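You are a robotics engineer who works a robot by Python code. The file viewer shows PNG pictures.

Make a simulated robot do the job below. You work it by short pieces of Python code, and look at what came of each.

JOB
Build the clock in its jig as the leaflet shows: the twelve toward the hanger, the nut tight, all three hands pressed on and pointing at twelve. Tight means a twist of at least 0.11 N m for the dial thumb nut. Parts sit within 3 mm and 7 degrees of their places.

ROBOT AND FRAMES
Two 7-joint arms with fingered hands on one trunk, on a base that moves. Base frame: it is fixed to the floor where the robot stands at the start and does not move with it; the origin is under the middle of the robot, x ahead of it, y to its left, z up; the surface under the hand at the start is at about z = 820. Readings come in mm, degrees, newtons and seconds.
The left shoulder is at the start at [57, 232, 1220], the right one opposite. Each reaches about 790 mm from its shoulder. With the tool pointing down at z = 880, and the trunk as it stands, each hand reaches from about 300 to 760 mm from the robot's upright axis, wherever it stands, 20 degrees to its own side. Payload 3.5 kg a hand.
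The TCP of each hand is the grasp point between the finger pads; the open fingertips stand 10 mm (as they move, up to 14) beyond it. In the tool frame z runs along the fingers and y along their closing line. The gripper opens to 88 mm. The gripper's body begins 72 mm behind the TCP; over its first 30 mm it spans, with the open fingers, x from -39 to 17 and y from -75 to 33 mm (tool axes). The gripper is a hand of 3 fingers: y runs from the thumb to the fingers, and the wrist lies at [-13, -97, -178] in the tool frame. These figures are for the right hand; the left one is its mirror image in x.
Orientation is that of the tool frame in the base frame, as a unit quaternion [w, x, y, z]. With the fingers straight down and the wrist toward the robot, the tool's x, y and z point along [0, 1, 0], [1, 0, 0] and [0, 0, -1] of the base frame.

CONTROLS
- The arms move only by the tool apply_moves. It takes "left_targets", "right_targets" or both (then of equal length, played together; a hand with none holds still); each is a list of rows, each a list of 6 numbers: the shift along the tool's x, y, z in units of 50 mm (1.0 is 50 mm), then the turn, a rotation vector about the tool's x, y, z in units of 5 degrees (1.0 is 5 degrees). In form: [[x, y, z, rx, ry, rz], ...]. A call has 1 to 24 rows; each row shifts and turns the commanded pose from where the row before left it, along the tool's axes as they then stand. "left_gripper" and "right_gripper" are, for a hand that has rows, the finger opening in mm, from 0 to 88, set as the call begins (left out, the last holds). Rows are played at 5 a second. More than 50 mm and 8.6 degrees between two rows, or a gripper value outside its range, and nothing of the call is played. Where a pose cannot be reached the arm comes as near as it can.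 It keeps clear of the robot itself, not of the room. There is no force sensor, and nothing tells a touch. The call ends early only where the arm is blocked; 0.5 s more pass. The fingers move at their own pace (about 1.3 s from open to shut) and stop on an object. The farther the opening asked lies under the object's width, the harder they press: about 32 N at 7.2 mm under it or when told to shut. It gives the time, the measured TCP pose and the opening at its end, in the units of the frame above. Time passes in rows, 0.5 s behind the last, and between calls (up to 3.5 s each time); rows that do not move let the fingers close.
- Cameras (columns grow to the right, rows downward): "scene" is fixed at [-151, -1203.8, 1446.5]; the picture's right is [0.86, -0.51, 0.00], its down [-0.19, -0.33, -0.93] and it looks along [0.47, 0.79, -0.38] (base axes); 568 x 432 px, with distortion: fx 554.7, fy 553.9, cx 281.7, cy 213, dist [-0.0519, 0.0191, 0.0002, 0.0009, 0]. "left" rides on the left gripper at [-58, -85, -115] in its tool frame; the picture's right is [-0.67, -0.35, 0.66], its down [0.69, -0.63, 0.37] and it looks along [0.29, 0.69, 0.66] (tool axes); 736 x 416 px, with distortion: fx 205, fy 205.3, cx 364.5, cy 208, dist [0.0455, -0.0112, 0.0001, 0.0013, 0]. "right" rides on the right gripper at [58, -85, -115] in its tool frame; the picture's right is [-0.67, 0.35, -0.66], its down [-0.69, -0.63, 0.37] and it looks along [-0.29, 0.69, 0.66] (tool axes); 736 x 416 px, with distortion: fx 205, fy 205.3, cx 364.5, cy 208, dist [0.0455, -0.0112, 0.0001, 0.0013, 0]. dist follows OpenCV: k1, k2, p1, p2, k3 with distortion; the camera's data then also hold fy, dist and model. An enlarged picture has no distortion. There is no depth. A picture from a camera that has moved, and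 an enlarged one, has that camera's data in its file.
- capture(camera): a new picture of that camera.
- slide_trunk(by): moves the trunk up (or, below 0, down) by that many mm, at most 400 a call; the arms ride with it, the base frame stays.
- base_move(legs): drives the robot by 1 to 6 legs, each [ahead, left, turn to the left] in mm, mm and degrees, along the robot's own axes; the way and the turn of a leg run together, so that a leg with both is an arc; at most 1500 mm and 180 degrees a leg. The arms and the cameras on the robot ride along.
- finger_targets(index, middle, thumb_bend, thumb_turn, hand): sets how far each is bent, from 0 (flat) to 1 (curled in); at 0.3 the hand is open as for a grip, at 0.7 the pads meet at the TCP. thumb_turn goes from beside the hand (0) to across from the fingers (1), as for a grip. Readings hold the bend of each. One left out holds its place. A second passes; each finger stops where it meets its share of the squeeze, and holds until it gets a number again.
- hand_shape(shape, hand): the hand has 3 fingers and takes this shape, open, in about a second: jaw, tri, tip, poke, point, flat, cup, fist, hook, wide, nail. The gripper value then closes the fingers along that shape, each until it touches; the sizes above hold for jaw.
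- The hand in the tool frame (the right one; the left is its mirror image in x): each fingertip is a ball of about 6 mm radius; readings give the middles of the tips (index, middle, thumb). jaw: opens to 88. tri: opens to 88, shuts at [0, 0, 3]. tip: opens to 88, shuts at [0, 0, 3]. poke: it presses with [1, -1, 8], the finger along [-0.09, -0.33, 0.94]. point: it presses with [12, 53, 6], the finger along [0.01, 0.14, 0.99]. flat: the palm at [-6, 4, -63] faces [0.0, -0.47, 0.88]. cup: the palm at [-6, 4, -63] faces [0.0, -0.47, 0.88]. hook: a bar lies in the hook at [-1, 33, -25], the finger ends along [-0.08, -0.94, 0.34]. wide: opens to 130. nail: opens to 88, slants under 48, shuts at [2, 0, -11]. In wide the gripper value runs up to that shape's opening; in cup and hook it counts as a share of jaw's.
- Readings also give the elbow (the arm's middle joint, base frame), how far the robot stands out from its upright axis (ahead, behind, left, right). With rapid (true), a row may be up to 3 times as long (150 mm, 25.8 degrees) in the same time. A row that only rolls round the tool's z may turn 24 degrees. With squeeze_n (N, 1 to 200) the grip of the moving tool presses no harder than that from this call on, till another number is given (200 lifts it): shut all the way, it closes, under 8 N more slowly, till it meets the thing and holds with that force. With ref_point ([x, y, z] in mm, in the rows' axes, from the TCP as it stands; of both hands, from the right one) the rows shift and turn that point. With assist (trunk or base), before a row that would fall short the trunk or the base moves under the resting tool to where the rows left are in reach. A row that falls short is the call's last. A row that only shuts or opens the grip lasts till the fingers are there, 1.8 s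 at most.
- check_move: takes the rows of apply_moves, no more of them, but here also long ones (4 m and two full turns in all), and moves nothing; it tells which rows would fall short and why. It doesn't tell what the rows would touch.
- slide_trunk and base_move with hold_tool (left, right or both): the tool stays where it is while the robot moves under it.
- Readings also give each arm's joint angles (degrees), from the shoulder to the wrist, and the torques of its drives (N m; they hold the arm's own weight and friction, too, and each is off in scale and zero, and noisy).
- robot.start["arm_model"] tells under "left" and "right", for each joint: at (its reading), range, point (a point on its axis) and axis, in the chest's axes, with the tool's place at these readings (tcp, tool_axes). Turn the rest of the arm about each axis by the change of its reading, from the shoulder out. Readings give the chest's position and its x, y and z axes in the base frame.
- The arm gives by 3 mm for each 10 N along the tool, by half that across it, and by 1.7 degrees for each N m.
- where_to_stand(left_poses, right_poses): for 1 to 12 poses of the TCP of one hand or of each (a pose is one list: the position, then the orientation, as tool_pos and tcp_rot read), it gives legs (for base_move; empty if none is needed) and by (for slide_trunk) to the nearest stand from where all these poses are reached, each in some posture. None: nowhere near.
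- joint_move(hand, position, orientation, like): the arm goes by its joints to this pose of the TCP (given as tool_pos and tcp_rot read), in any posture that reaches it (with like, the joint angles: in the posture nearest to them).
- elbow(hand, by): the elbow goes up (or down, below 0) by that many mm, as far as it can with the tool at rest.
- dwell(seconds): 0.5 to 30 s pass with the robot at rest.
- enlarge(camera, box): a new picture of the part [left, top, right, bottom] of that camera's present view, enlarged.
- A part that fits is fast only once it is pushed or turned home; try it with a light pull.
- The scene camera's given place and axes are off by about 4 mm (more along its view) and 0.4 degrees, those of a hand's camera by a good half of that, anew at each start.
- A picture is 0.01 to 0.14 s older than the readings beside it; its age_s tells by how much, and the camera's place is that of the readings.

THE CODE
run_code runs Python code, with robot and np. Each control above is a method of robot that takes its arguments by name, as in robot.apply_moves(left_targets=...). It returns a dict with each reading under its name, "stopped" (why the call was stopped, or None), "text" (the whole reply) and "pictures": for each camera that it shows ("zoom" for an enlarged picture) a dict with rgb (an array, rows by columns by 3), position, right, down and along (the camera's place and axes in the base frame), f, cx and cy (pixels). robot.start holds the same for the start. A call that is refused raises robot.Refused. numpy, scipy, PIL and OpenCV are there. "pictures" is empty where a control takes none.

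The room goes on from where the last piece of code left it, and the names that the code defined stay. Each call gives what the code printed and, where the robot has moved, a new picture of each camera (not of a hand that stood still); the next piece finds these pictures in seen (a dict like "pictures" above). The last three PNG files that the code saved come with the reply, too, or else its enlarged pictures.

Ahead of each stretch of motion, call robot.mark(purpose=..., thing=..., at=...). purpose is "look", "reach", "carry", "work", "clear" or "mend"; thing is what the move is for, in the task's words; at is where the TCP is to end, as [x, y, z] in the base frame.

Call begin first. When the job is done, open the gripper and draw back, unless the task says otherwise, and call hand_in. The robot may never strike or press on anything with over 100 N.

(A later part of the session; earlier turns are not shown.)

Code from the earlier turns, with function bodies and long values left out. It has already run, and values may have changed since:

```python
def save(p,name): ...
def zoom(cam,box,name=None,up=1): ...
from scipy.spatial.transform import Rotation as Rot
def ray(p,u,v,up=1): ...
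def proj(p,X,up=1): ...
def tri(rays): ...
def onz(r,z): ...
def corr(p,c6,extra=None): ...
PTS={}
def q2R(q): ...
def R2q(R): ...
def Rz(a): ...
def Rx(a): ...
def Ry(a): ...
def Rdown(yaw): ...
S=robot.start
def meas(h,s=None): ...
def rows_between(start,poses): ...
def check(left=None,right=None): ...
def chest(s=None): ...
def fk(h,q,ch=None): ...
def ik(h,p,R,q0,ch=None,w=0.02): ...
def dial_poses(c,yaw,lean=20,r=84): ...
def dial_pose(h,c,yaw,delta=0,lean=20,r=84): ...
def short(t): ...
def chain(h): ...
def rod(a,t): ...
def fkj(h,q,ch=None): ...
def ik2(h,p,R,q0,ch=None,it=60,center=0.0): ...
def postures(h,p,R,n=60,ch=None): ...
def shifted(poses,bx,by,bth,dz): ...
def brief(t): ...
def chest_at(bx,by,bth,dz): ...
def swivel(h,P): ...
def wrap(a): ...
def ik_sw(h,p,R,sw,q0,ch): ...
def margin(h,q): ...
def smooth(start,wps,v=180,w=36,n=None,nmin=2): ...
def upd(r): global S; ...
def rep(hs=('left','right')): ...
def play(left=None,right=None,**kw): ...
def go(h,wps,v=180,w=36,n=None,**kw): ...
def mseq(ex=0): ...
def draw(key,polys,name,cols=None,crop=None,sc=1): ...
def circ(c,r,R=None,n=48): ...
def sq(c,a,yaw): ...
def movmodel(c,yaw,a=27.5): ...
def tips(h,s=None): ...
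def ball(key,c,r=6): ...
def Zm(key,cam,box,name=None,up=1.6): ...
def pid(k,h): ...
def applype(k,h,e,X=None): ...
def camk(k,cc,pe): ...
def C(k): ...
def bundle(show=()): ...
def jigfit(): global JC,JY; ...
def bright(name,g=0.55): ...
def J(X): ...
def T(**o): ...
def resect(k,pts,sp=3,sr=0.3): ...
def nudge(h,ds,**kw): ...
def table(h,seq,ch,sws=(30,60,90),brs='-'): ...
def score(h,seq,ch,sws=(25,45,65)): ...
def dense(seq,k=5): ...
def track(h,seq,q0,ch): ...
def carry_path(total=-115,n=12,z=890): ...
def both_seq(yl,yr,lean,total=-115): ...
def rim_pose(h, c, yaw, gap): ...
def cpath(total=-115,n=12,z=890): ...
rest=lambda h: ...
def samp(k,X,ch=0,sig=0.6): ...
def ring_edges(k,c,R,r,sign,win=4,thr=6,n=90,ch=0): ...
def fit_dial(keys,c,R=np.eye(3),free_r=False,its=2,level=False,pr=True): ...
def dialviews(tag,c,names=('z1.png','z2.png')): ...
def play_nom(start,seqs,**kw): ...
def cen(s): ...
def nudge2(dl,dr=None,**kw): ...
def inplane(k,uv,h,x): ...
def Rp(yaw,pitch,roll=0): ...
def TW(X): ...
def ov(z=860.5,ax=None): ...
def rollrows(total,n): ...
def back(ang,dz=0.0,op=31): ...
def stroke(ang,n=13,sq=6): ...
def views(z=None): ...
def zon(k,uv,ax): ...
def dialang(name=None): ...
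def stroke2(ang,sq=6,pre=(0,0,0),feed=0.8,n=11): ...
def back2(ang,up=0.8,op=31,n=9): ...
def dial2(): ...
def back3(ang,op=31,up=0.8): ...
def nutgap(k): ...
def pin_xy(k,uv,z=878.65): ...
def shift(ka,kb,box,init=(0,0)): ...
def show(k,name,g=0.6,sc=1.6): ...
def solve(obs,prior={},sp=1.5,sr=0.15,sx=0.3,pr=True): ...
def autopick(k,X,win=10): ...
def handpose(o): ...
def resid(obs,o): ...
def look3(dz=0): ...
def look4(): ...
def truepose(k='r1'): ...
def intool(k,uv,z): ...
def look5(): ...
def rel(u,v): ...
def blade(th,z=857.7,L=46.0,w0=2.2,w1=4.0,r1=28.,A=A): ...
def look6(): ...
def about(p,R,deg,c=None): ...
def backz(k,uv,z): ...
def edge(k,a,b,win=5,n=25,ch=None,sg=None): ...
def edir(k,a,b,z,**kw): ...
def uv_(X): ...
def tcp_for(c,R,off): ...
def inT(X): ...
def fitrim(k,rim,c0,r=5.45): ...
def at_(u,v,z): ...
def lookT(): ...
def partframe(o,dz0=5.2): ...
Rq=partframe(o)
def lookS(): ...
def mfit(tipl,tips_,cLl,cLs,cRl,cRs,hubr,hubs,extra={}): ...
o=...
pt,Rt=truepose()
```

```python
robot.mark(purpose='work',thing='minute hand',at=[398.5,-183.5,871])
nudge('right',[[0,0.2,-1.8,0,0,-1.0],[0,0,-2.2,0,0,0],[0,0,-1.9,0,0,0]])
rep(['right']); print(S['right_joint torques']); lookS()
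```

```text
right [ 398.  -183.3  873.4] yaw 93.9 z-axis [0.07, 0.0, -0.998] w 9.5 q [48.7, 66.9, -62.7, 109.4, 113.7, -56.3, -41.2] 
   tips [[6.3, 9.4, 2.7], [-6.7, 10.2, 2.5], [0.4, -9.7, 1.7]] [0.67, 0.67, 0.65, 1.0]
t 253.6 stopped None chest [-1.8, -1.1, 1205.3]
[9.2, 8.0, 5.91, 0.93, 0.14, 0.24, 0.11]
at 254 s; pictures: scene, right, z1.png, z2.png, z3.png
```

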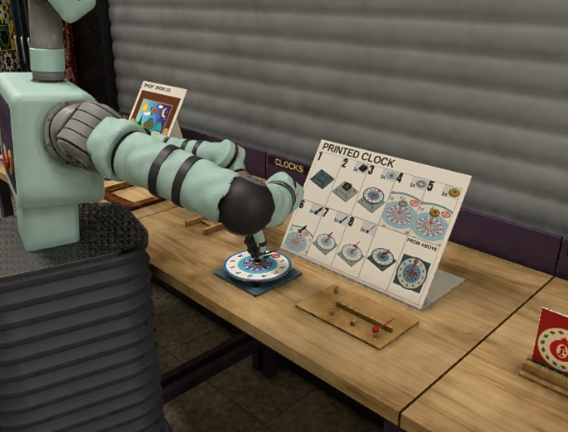

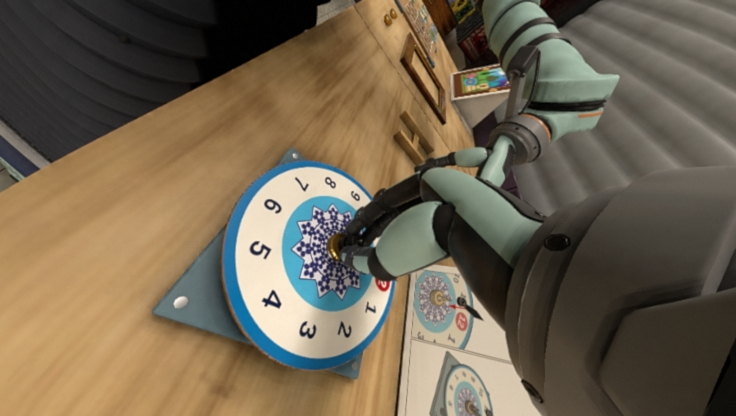

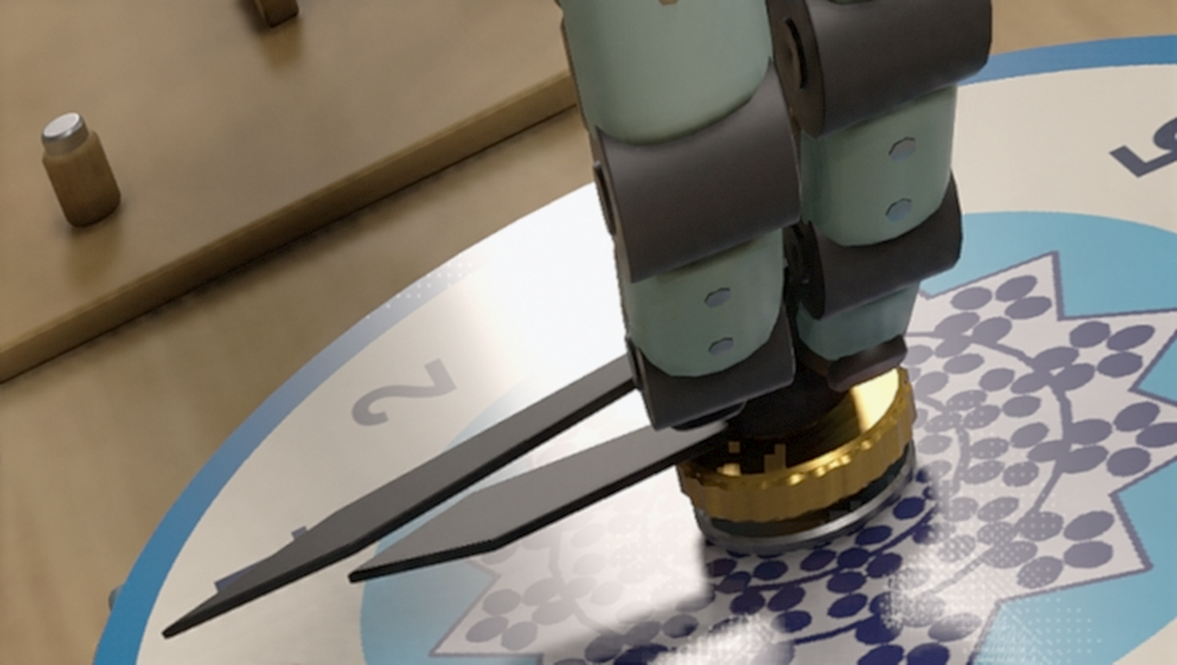

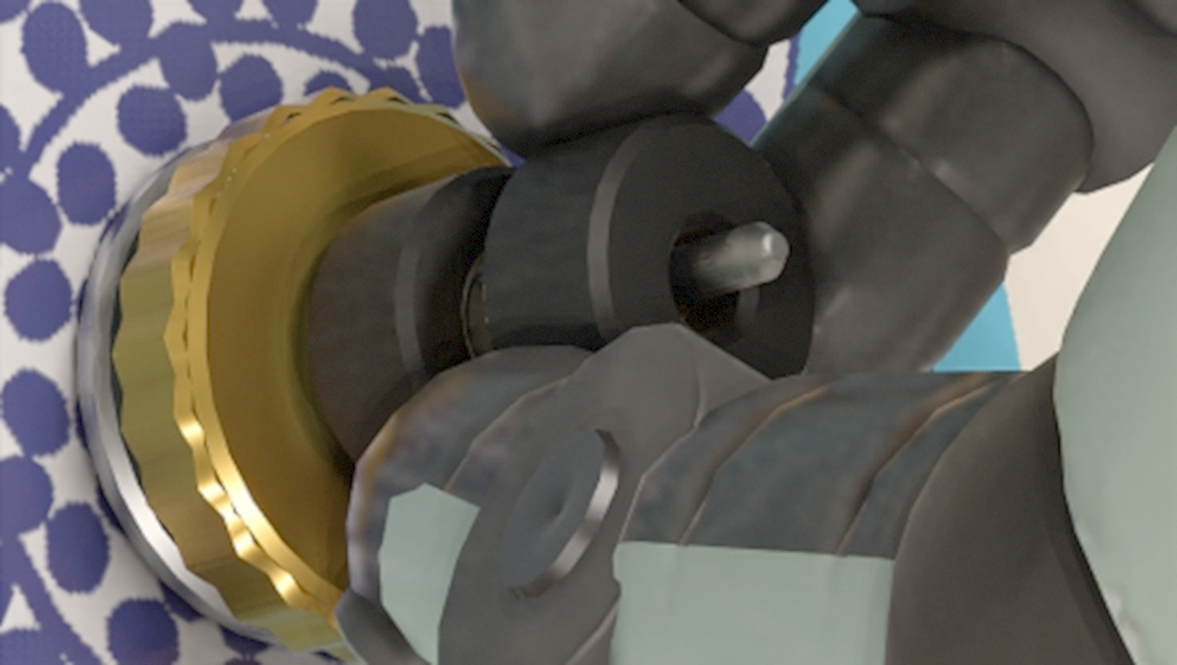

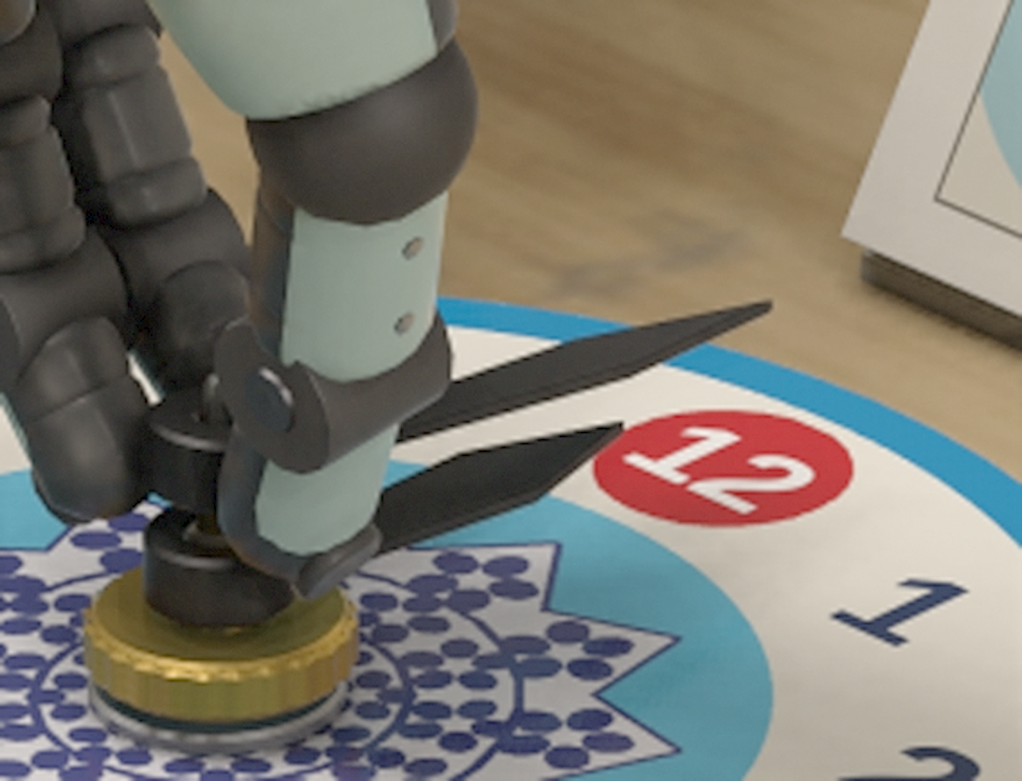

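```python
o=mfit((163,630),(771,301),(357,541),(595,337),(333,508),(630,366),(712,270),(216,418),dict(pin=dict(r1=(772,249),s2=(214,379)),htip=dict(s2=(622,424),l2=(350,574))))
pt,Rt=truepose(); print(pt,{n:inT(o[n]) for n in ('hub','tip','cL','cR')})
show('rt','z1.png',g=0.7)
```

```text
('right', 398.0, -183.3, 873.4) [-0.04  0.41  0.34 -0.    0.    0.  ]
('left', 444.5, -23.0, 866.3) [ 1.15 -0.37  0.39 -0.05  0.04 -0.11]
{'hub': array([ 398.82, -180.73,  873.85]), 'tip': array([ 461.85, -165.56,  863.02]), 'cL': array([ 441.72, -168.56,  865.16]), 'cR': array([ 442.94, -174.14,  865.18]), 'peg1': array([ 502.7 , -351.46,  840.37]), 'pin': array([ 398.4 , -181.21,  877.86]), 'htip': array([ 443.21, -172.05,  858.69])} rms 1.18 max 4.8
blade dir 16.5 normal [0.1  0.03 0.99] hub->tip 13.5 dz -10.83 len 64.8
[0.08 0.02 1.  ] 13.534812298378977
[ 398.27 -183.6   873.7 ] {'hub': array([-0.8,  2.8, -0.1]), 'tip': array([-63.8,  13.7,  15.1]), 'cL': array([-43.7,  12.1,  11.6]), 'cR': array([-44.5,   6.4,  11.6])}
at 254 s; pictures: z1.png
```

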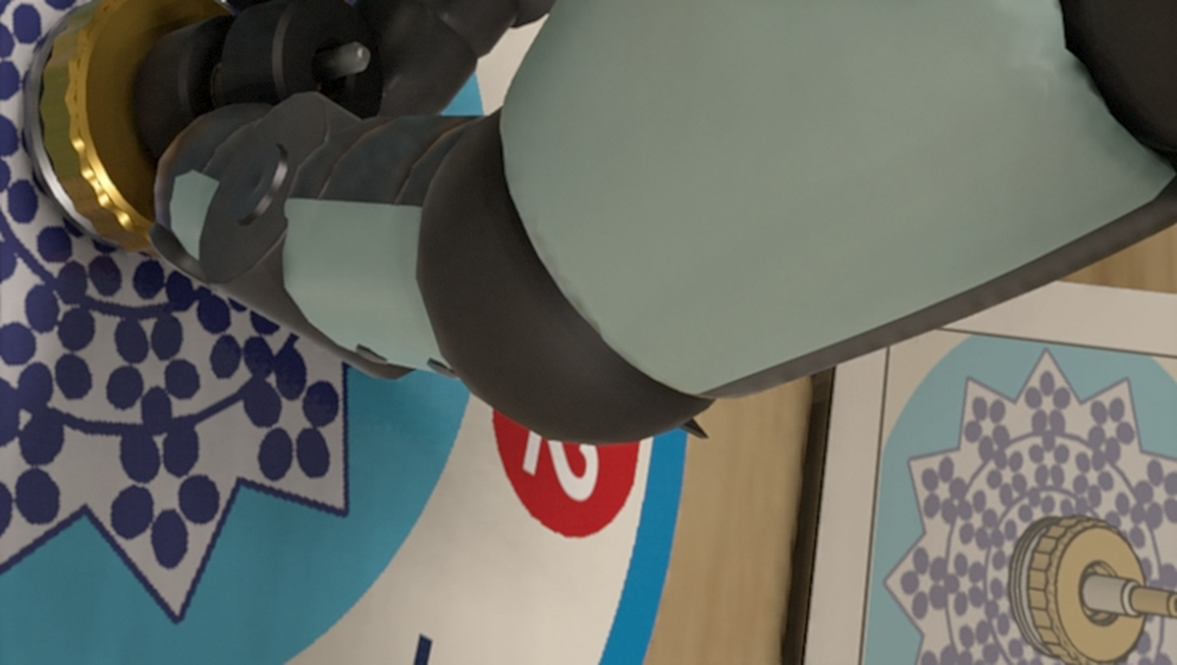

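```python
nudge('right',[[0,0,0],[0,0,0],[0,0,-2.8],[0,0,-2.4]],squeeze_n=16)
rep(['right']); print(S['right_joint torques']); lookS()
```

```text
right [ 394.8 -181.8  871. ] yaw 93.9 z-axis [0.076, 0.001, -0.997] w 7.8 q [48.2, 66.8, -62.7, 109.3, 113.3, -55.9, -41.6] 
   tips [[7.6, 8.4, 2.9], [-7.1, 5.9, 1.5], [0.6, -8.4, 2.1]] [0.69, 0.71, 0.67, 1.0]
t 254.7 stopped None chest [-3.1, -0.8, 1205.5]
[7.97, 7.68, 4.31, 0.11, -0.11, -0.08, 0.06]
at 255 s; pictures: scene, z1.png, z2.png, z3.png
```

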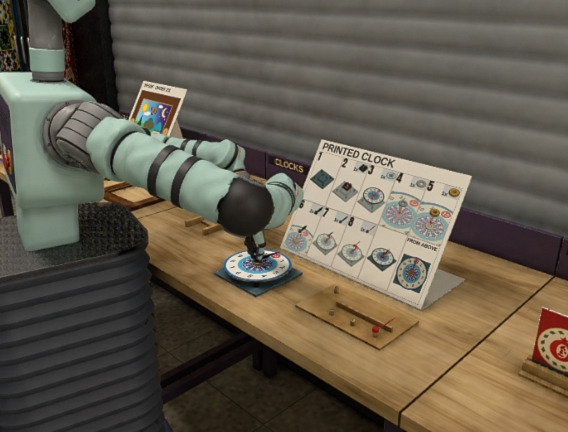

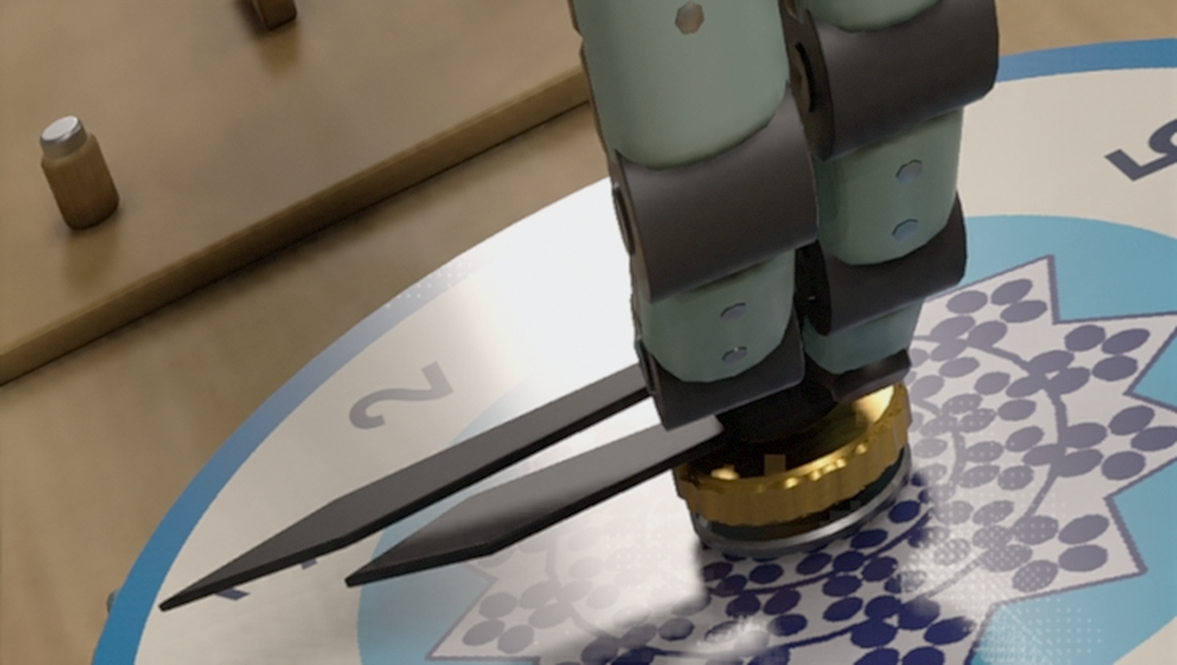

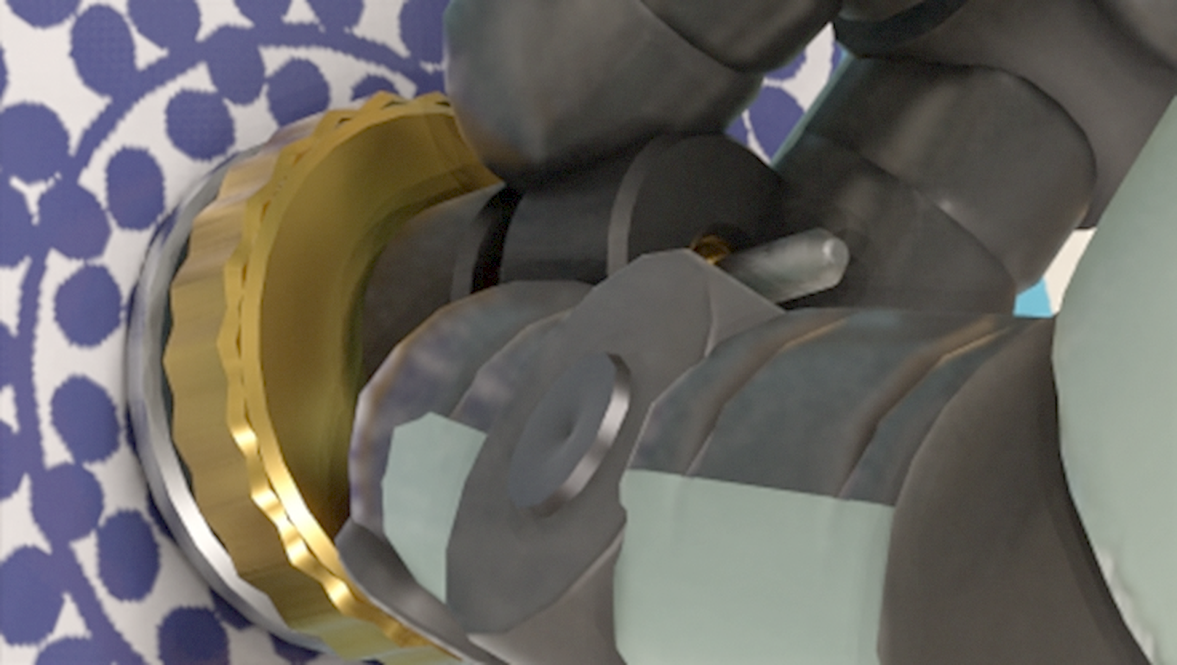

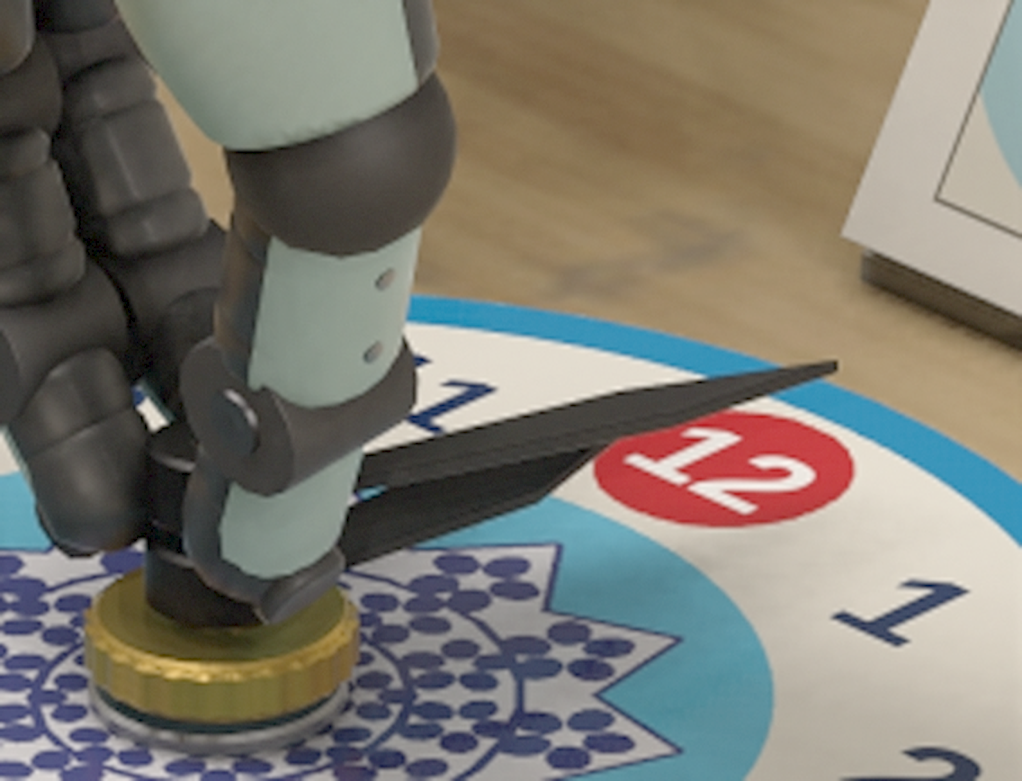

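```python
ob=dict(tip=dict(l2=(159,603),s2=(835,361)),cL=dict(l2=(358,530),s2=(640,388)),cR=dict(l2=(343,497),s2=(667,421)),peg1=dict(l2=(62,129)),pin=dict(r1=(832,254)),htip=dict(l2=(347,578)))
o=solve(ob,prior=dict(htip=np.array([443.2,-171.9,858.7]),peg1=PTS['peg1'],pin=np.array([398.5,-181.1,878.2])),sx=0.4)
o['hub']=np.array([398.5,-181.1,871.4]); handpose(o)
for nm,k,a,b in [('Rlong','l2',(632,366),(348,495)),('Llong','l2',(640,389),(362,528)),('sL','s2',(368,453),(636,389))]:
    e=edir(k,a,b,866,win=3); print(nm,np.round(e[0],1),e[1],np.round(e[3],2))
show('rt','z1.png',g=0.7)
```

```text
('left', 444.4, -24.1, 866.9) [ 1.85 -0.63 -1.41  0.    0.07 -0.05]
('right', 394.8, -181.8, 871.0) [ 0.03 -0.09 -0.07  0.    0.   -0.  ]
{'tip': array([ 463.18, -174.63,  860.92]), 'cL': array([ 442.34, -175.21,  862.94]), 'cR': array([ 442.72, -180.78,  862.77]), 'peg1': array([ 502.66, -351.49,  840.41]), 'pin': array([ 398.5 , -181.09,  878.2 ]), 'htip': array([ 443.46, -172.11,  859.13])} rms 1.36 max 5.0
blade dir 9.3 normal [ 0.1  -0.02  0.99] hub->tip 5.7 dz -10.48 len 65.0
Rlong 13.3 [ 426.83 -179.53] 0.02
Llong 17.6 [ 425.74 -173.86] 0.04
sL -1.7 [ 427.15 -179.23] 0.05
at 255 s; pictures: z1.png
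```

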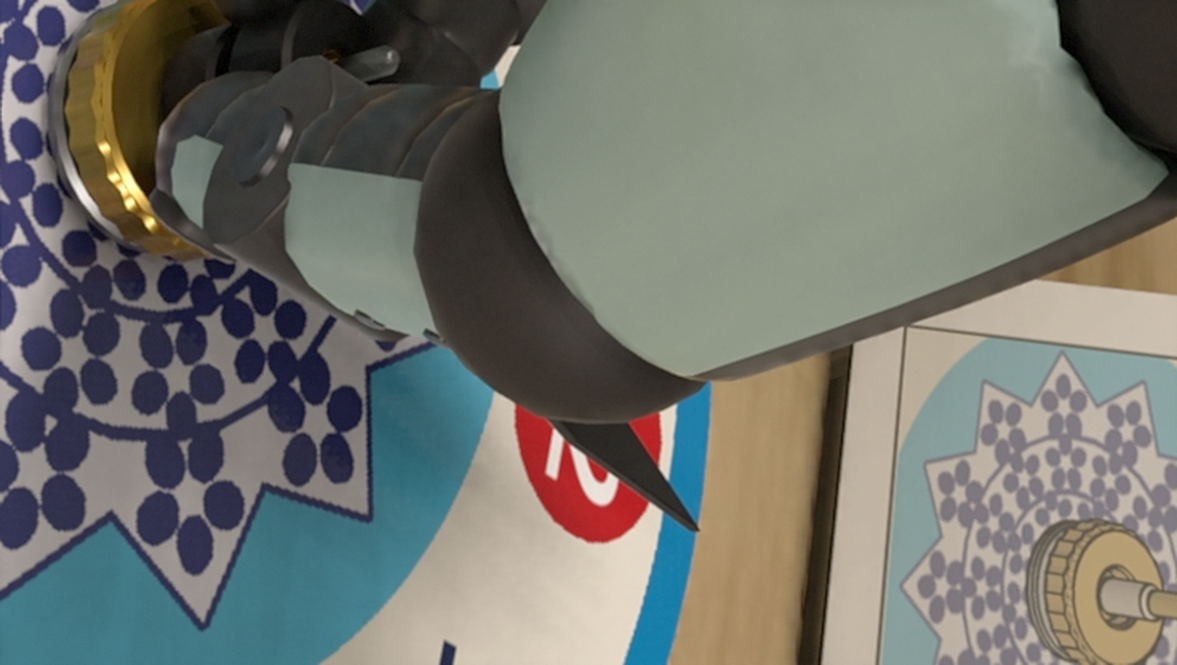

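```python
A=np.array([398.5,-181.1,0.])
p,R=meas('right')
wps=[about(p,R,a) for a in (3,6.5,9)]
wps=[(q+np.array([0.5,-0.15,0])*(i+1),Rr) for i,(q,Rr) in enumerate(wps)]
play(right=wps)
rep(['right']); print(S['right_joint torques']); lookS()
```

```text
right [ 398.  -184.1  872.4] yaw 102.9 z-axis [0.071, 0.014, -0.997] w 6.8 q [49.5, 64.7, -62.3, 105.4, 120.9, -63.4, -50.7] 
   tips [[7.8, 9.0, 3.5], [-7.8, 5.9, 1.5], [1.2, -7.9, 2.1]] [0.67, 0.71, 0.67, 1.0]
t 255.8 stopped None chest [-3.3, -0.6, 1205.5]
[9.57, 7.92, 4.81, -0.25, -0.26, 0.08, 0.02]
at 256 s; pictures: scene, right, z1.png, z2.png, z3.png
```

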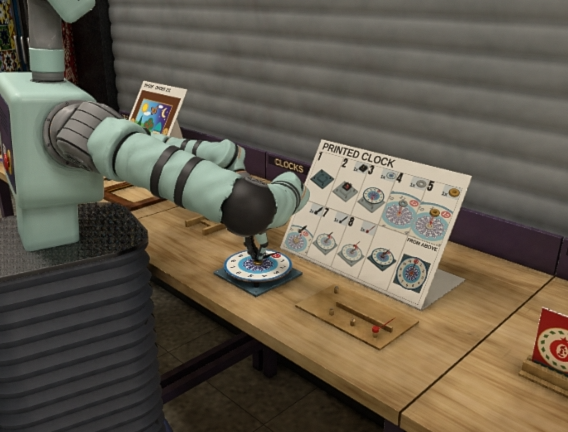

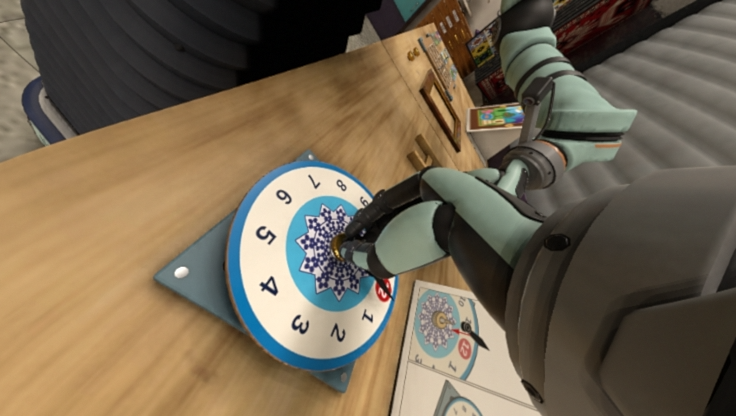

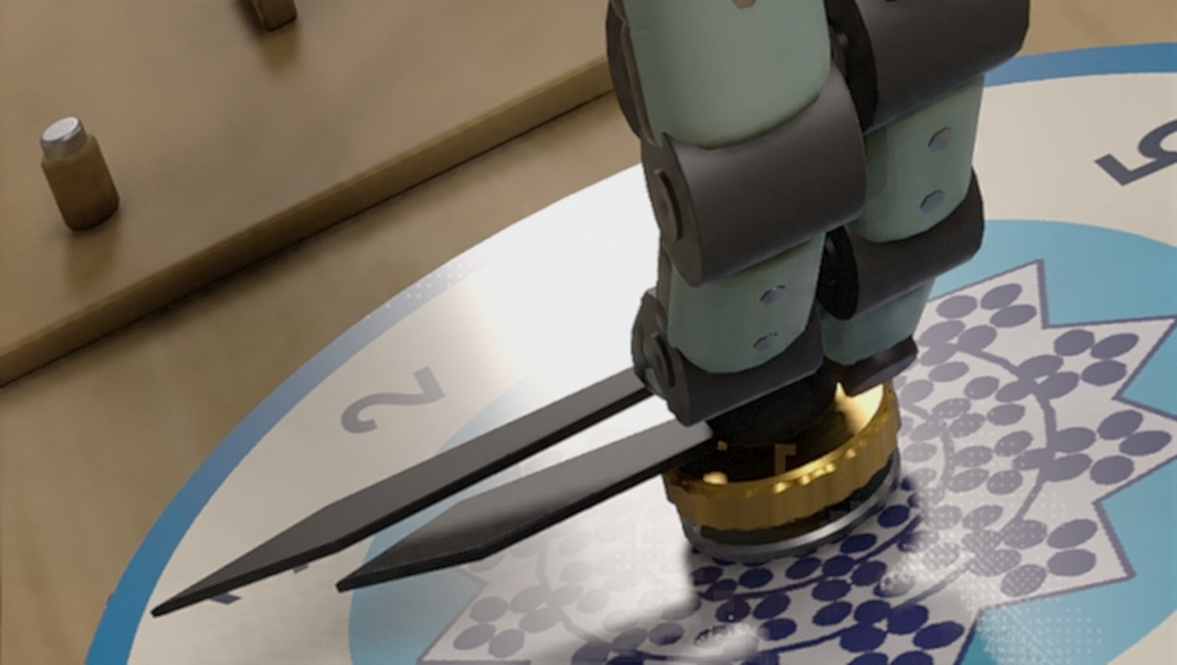

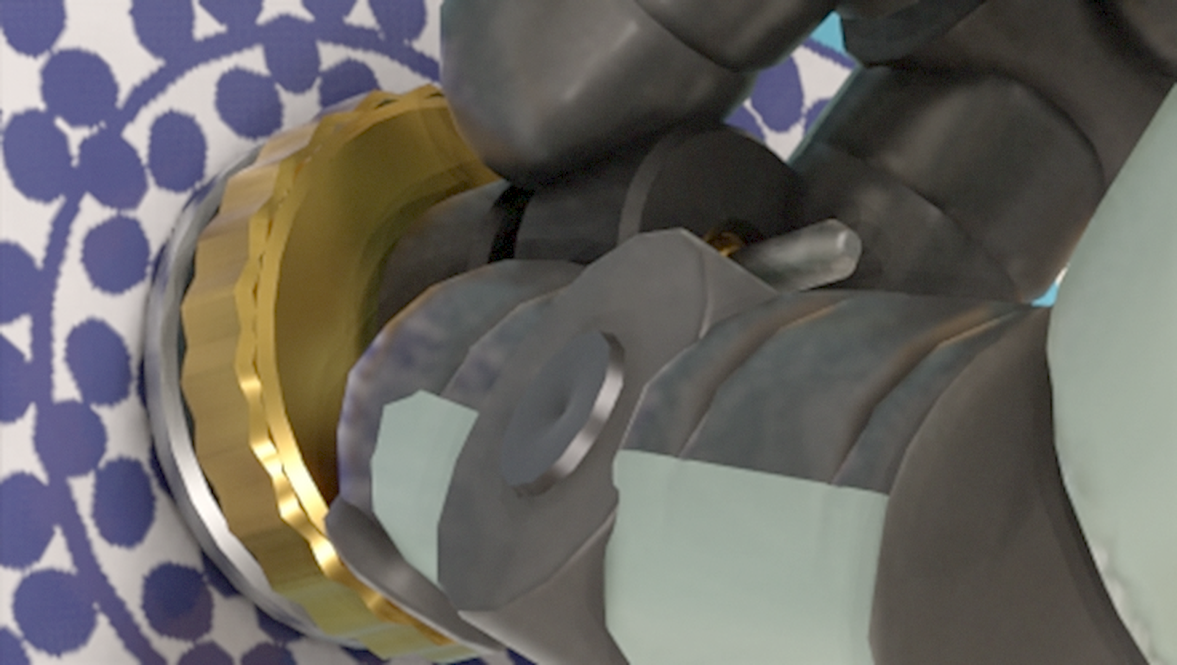

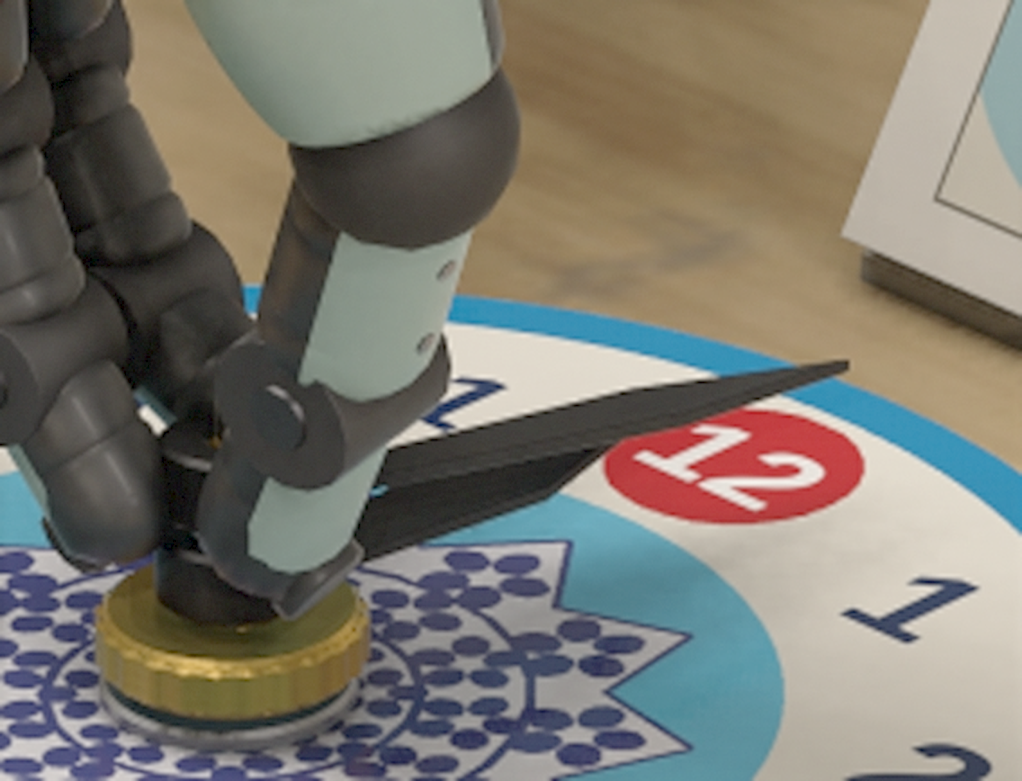

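```python
p,R=meas('right')
robot.mark(purpose='mend',thing='minute hand',at=[398.5,-182.3,872])
Rg=Rp(97,0); dR=np.degrees(Rot.from_matrix(Rg@R.T).as_rotvec()); print(dR)
nudge('right',[[0,0,0.5,0,0,0],[-0.6,0.5,1.6,*(dR*0.5)],[-0.6,0.5,1.6,*(dR*0.5)]],grip=16,squeeze_n=200)
rep(['right']); print(S['right_joint torques']); lookS()
```

```text
[-0.6   4.1  -5.87]
right [ 397.5 -183.6  873.3] yaw 97.1 z-axis [-0.002, -0.006, -1.0] w 15.8 q [50.9, 64.8, -63.5, 105.3, 120.9, -62.8, -43.4] 
   tips [[6.7, 13.9, 4.2], [-7.3, 13.0, 2.9], [0.4, -12.8, 2.2]] [0.63, 0.64, 0.63, 1.0]
t 257.5 stopped None chest [-2.2, -1.9, 1206.6]
[10.05, 6.87, 6.06, 0.64, 0.34, 0.26, 0.03]
at 257 s; pictures: scene, right, z1.png, z2.png, z3.png
```

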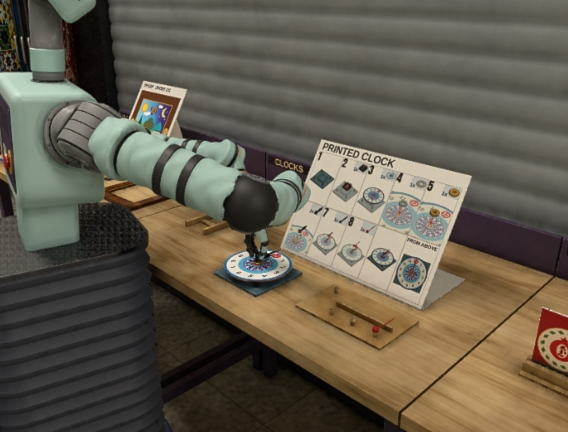

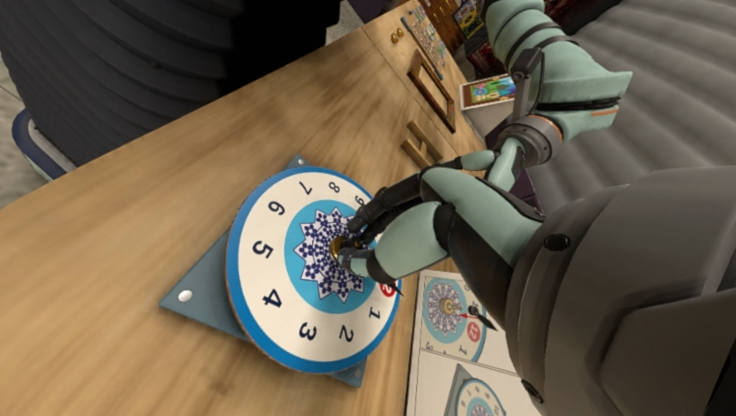

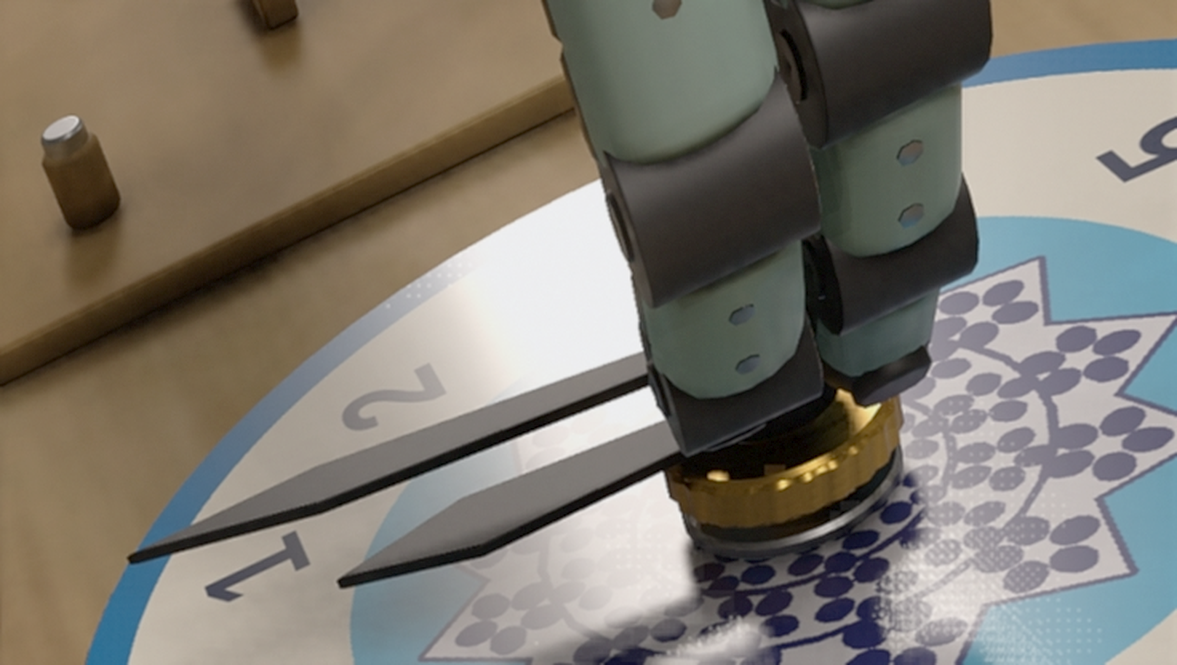

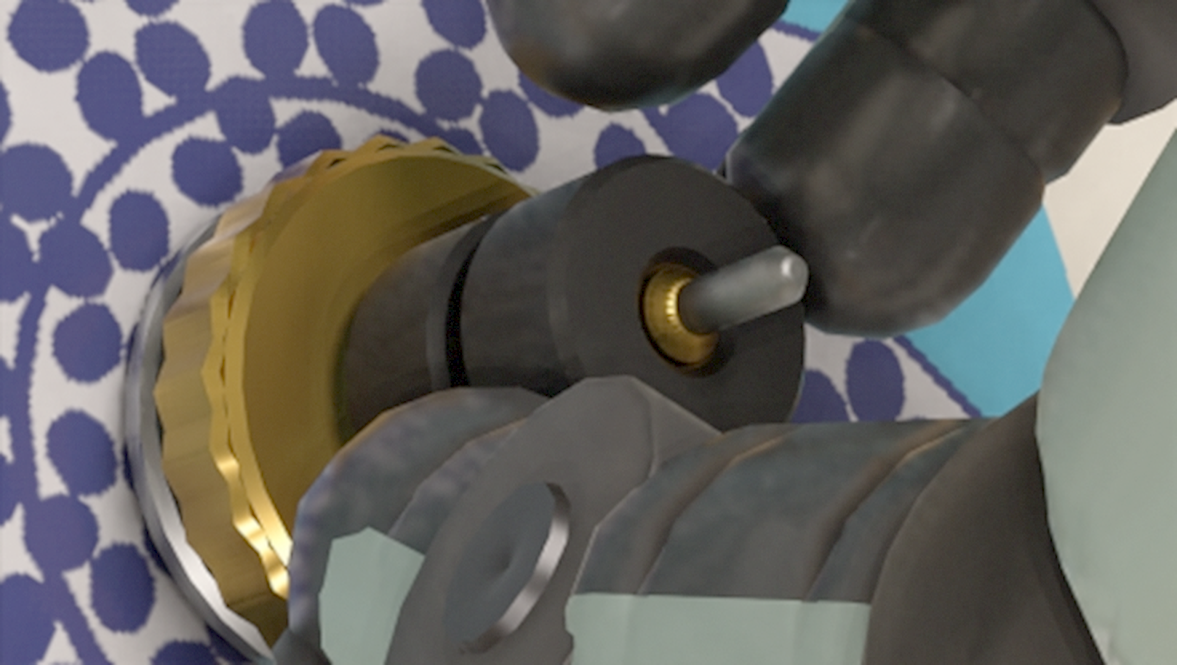

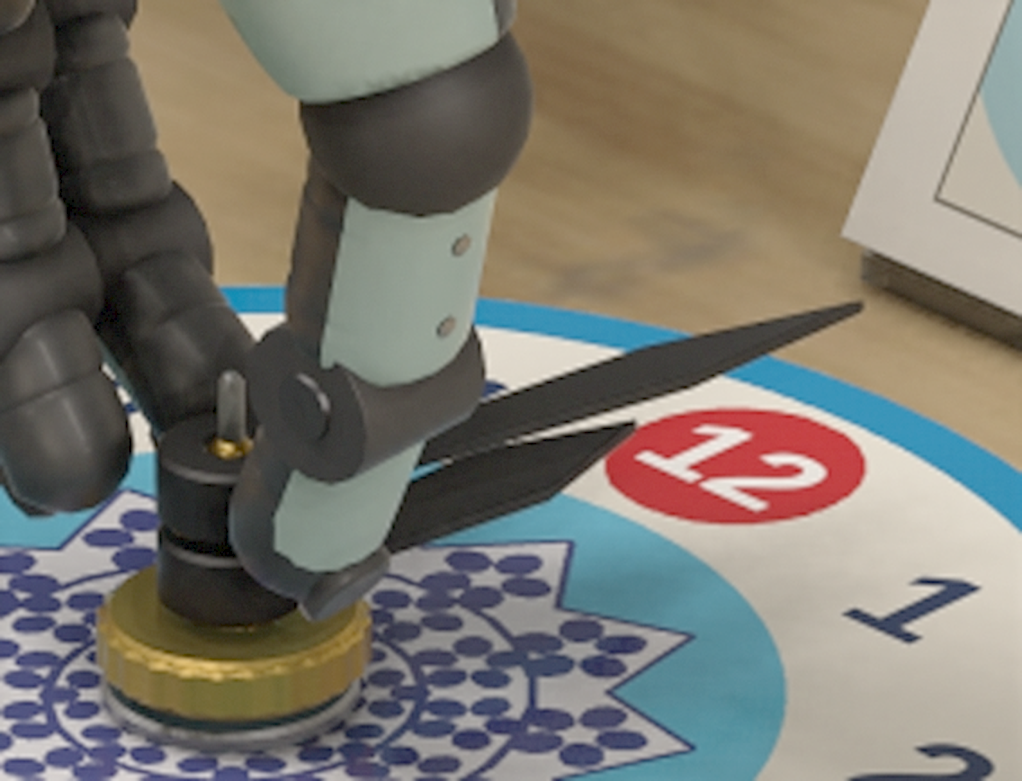

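```python
ob=dict(tip=dict(l2=(129,556),s2=(862,303)),cL=dict(l2=(335,498),s2=(655,346)),cR=dict(l2=(320,466),s2=(688,378)),peg1=dict(l2=(62,129)),pin=dict(r1=(790,270),s2=(230,375)),htip=dict(l2=(339,579),s2=(635,423)),
 hub=dict(r1=(682,312),s2=(231,446)),index=dict(s2=(57,445)),middle=dict(r1=(875,185)))
del ob['index'],ob['middle']
o=solve(ob,prior=dict(peg1=PTS['peg1'],pin=np.array([399.5,-181.0,878.2])),sx=0.5)
handpose(o); d=o['htip']-o['pin']; print('hour',np.degrees(np.arctan2(d[1],d[0])))
pt,Rt=truepose(); print(pt,inT(o['hub']),[np.round(pt+Rt@np.array(t),1) for t in S['right_fingertips']])
for nm,k,a,b in [('Rlong','l2',(635,354),(324,465)),('Llong','l2',(643,376),(339,497)),('sL','s2',(485,400),(650,347)),('sRlow','s2',(420,465),(684,388))]:
    e=edir(k,a,b,866,win=3); print(nm,np.round(e[0],1),e[1],np.round(e[3],2))
dial2()
```

```text
('left', 444.7, -24.3, 867.0) [ 1.17 -0.62 -0.6   0.06  0.09  0.  ]
('right', 397.5, -183.6, 873.3) [ 0.41 -0.11  0.09 -0.   -0.   -0.  ]
{'tip': array([ 464.59, -176.56,  866.83]), 'cL': array([ 443.3 , -176.24,  867.16]), 'cR': array([ 443.98, -182.  ,  866.98]), 'peg1': array([ 502.6 , -351.59,  840.65]), 'pin': array([ 399.83, -181.35,  877.9 ]), 'htip': array([ 443.93, -173.27,  859.11]), 'hub': array([ 399.94, -181.18,  871.14])} rms 1.16 max 4.7
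blade dir 7.0 normal [ 0.01 -0.03  1.  ] hub->tip 4.1 dz -4.31 len 64.8
hour 10.390031298545864
[ 398.16 -184.09  874.05] [-2.1  2.7  2.9] [array([ 389.8, -171.2,  869.8]), array([ 403.8, -170.3,  871.1]), array([ 399.3, -196.9,  871.9])]
Rlong 3.3 [ 427.79 -185.14] 0.02
Llong 7.9 [ 426.65 -179.71] 0.02
sL 7.2 [ 436.43 -174.2 ] 0.07
sRlow 2.3 [ 430.07 -182.84] 0.12
dial [(15.26, 11.0)] [(14.57, 10.5)] centre in tool [-2.87  2.61 25.76] tilt [ 0.05 -0.05]
at 257 s; pictures: 891_zoom.png, 892_zoom.png
```

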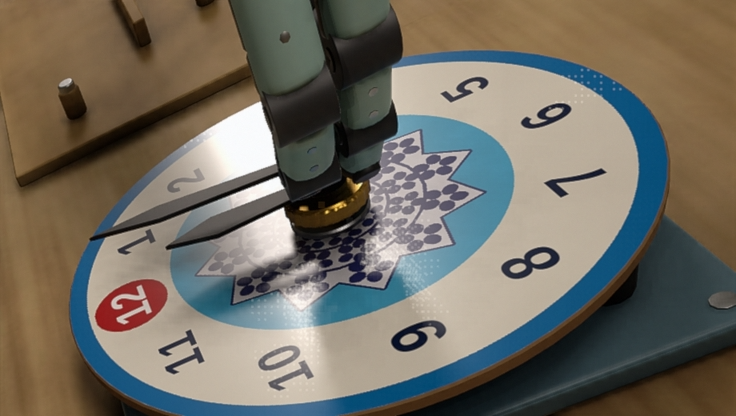

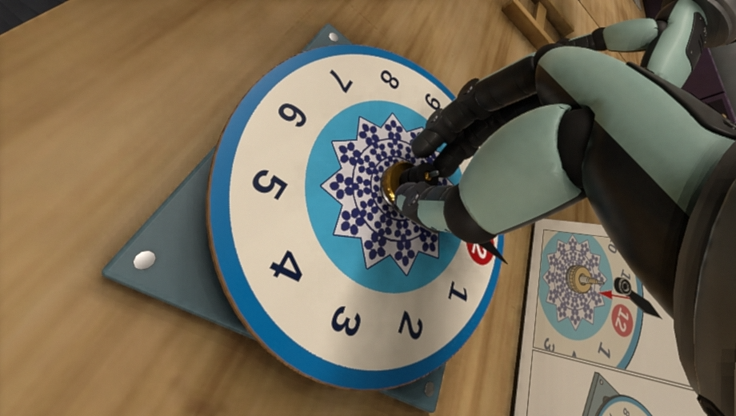

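```python
nudge('right',[[1.4,0.9,-1.0],[0.8,0.5,-0.9]])
nudge('right',[[0,0,0]],grip=0,squeeze_n=28)
rep(['right']); print(S['right_joint torques']); lookS()
```

```text
right [ 399.8 -182.2  871.2] yaw 97.2 z-axis [0.0, -0.006, -1.0] w 6.1 q [50.9, 64.3, -63.5, 104.6, 121.0, -63.0, -43.8] 
   tips [[7.8, 7.8, 3.2], [-7.3, 5.2, 2.0], [-1.3, -8.1, 1.4]] [0.67, 0.71, 0.67, 1.0]
t 259.4 stopped None chest [-2.6, -2.0, 1206.7]
[10.0, 7.45, 6.18, 0.24, 0.3, 0.36, 0.07]
at 259 s; pictures: scene, right, z1.png, z2.png, z3.png
```

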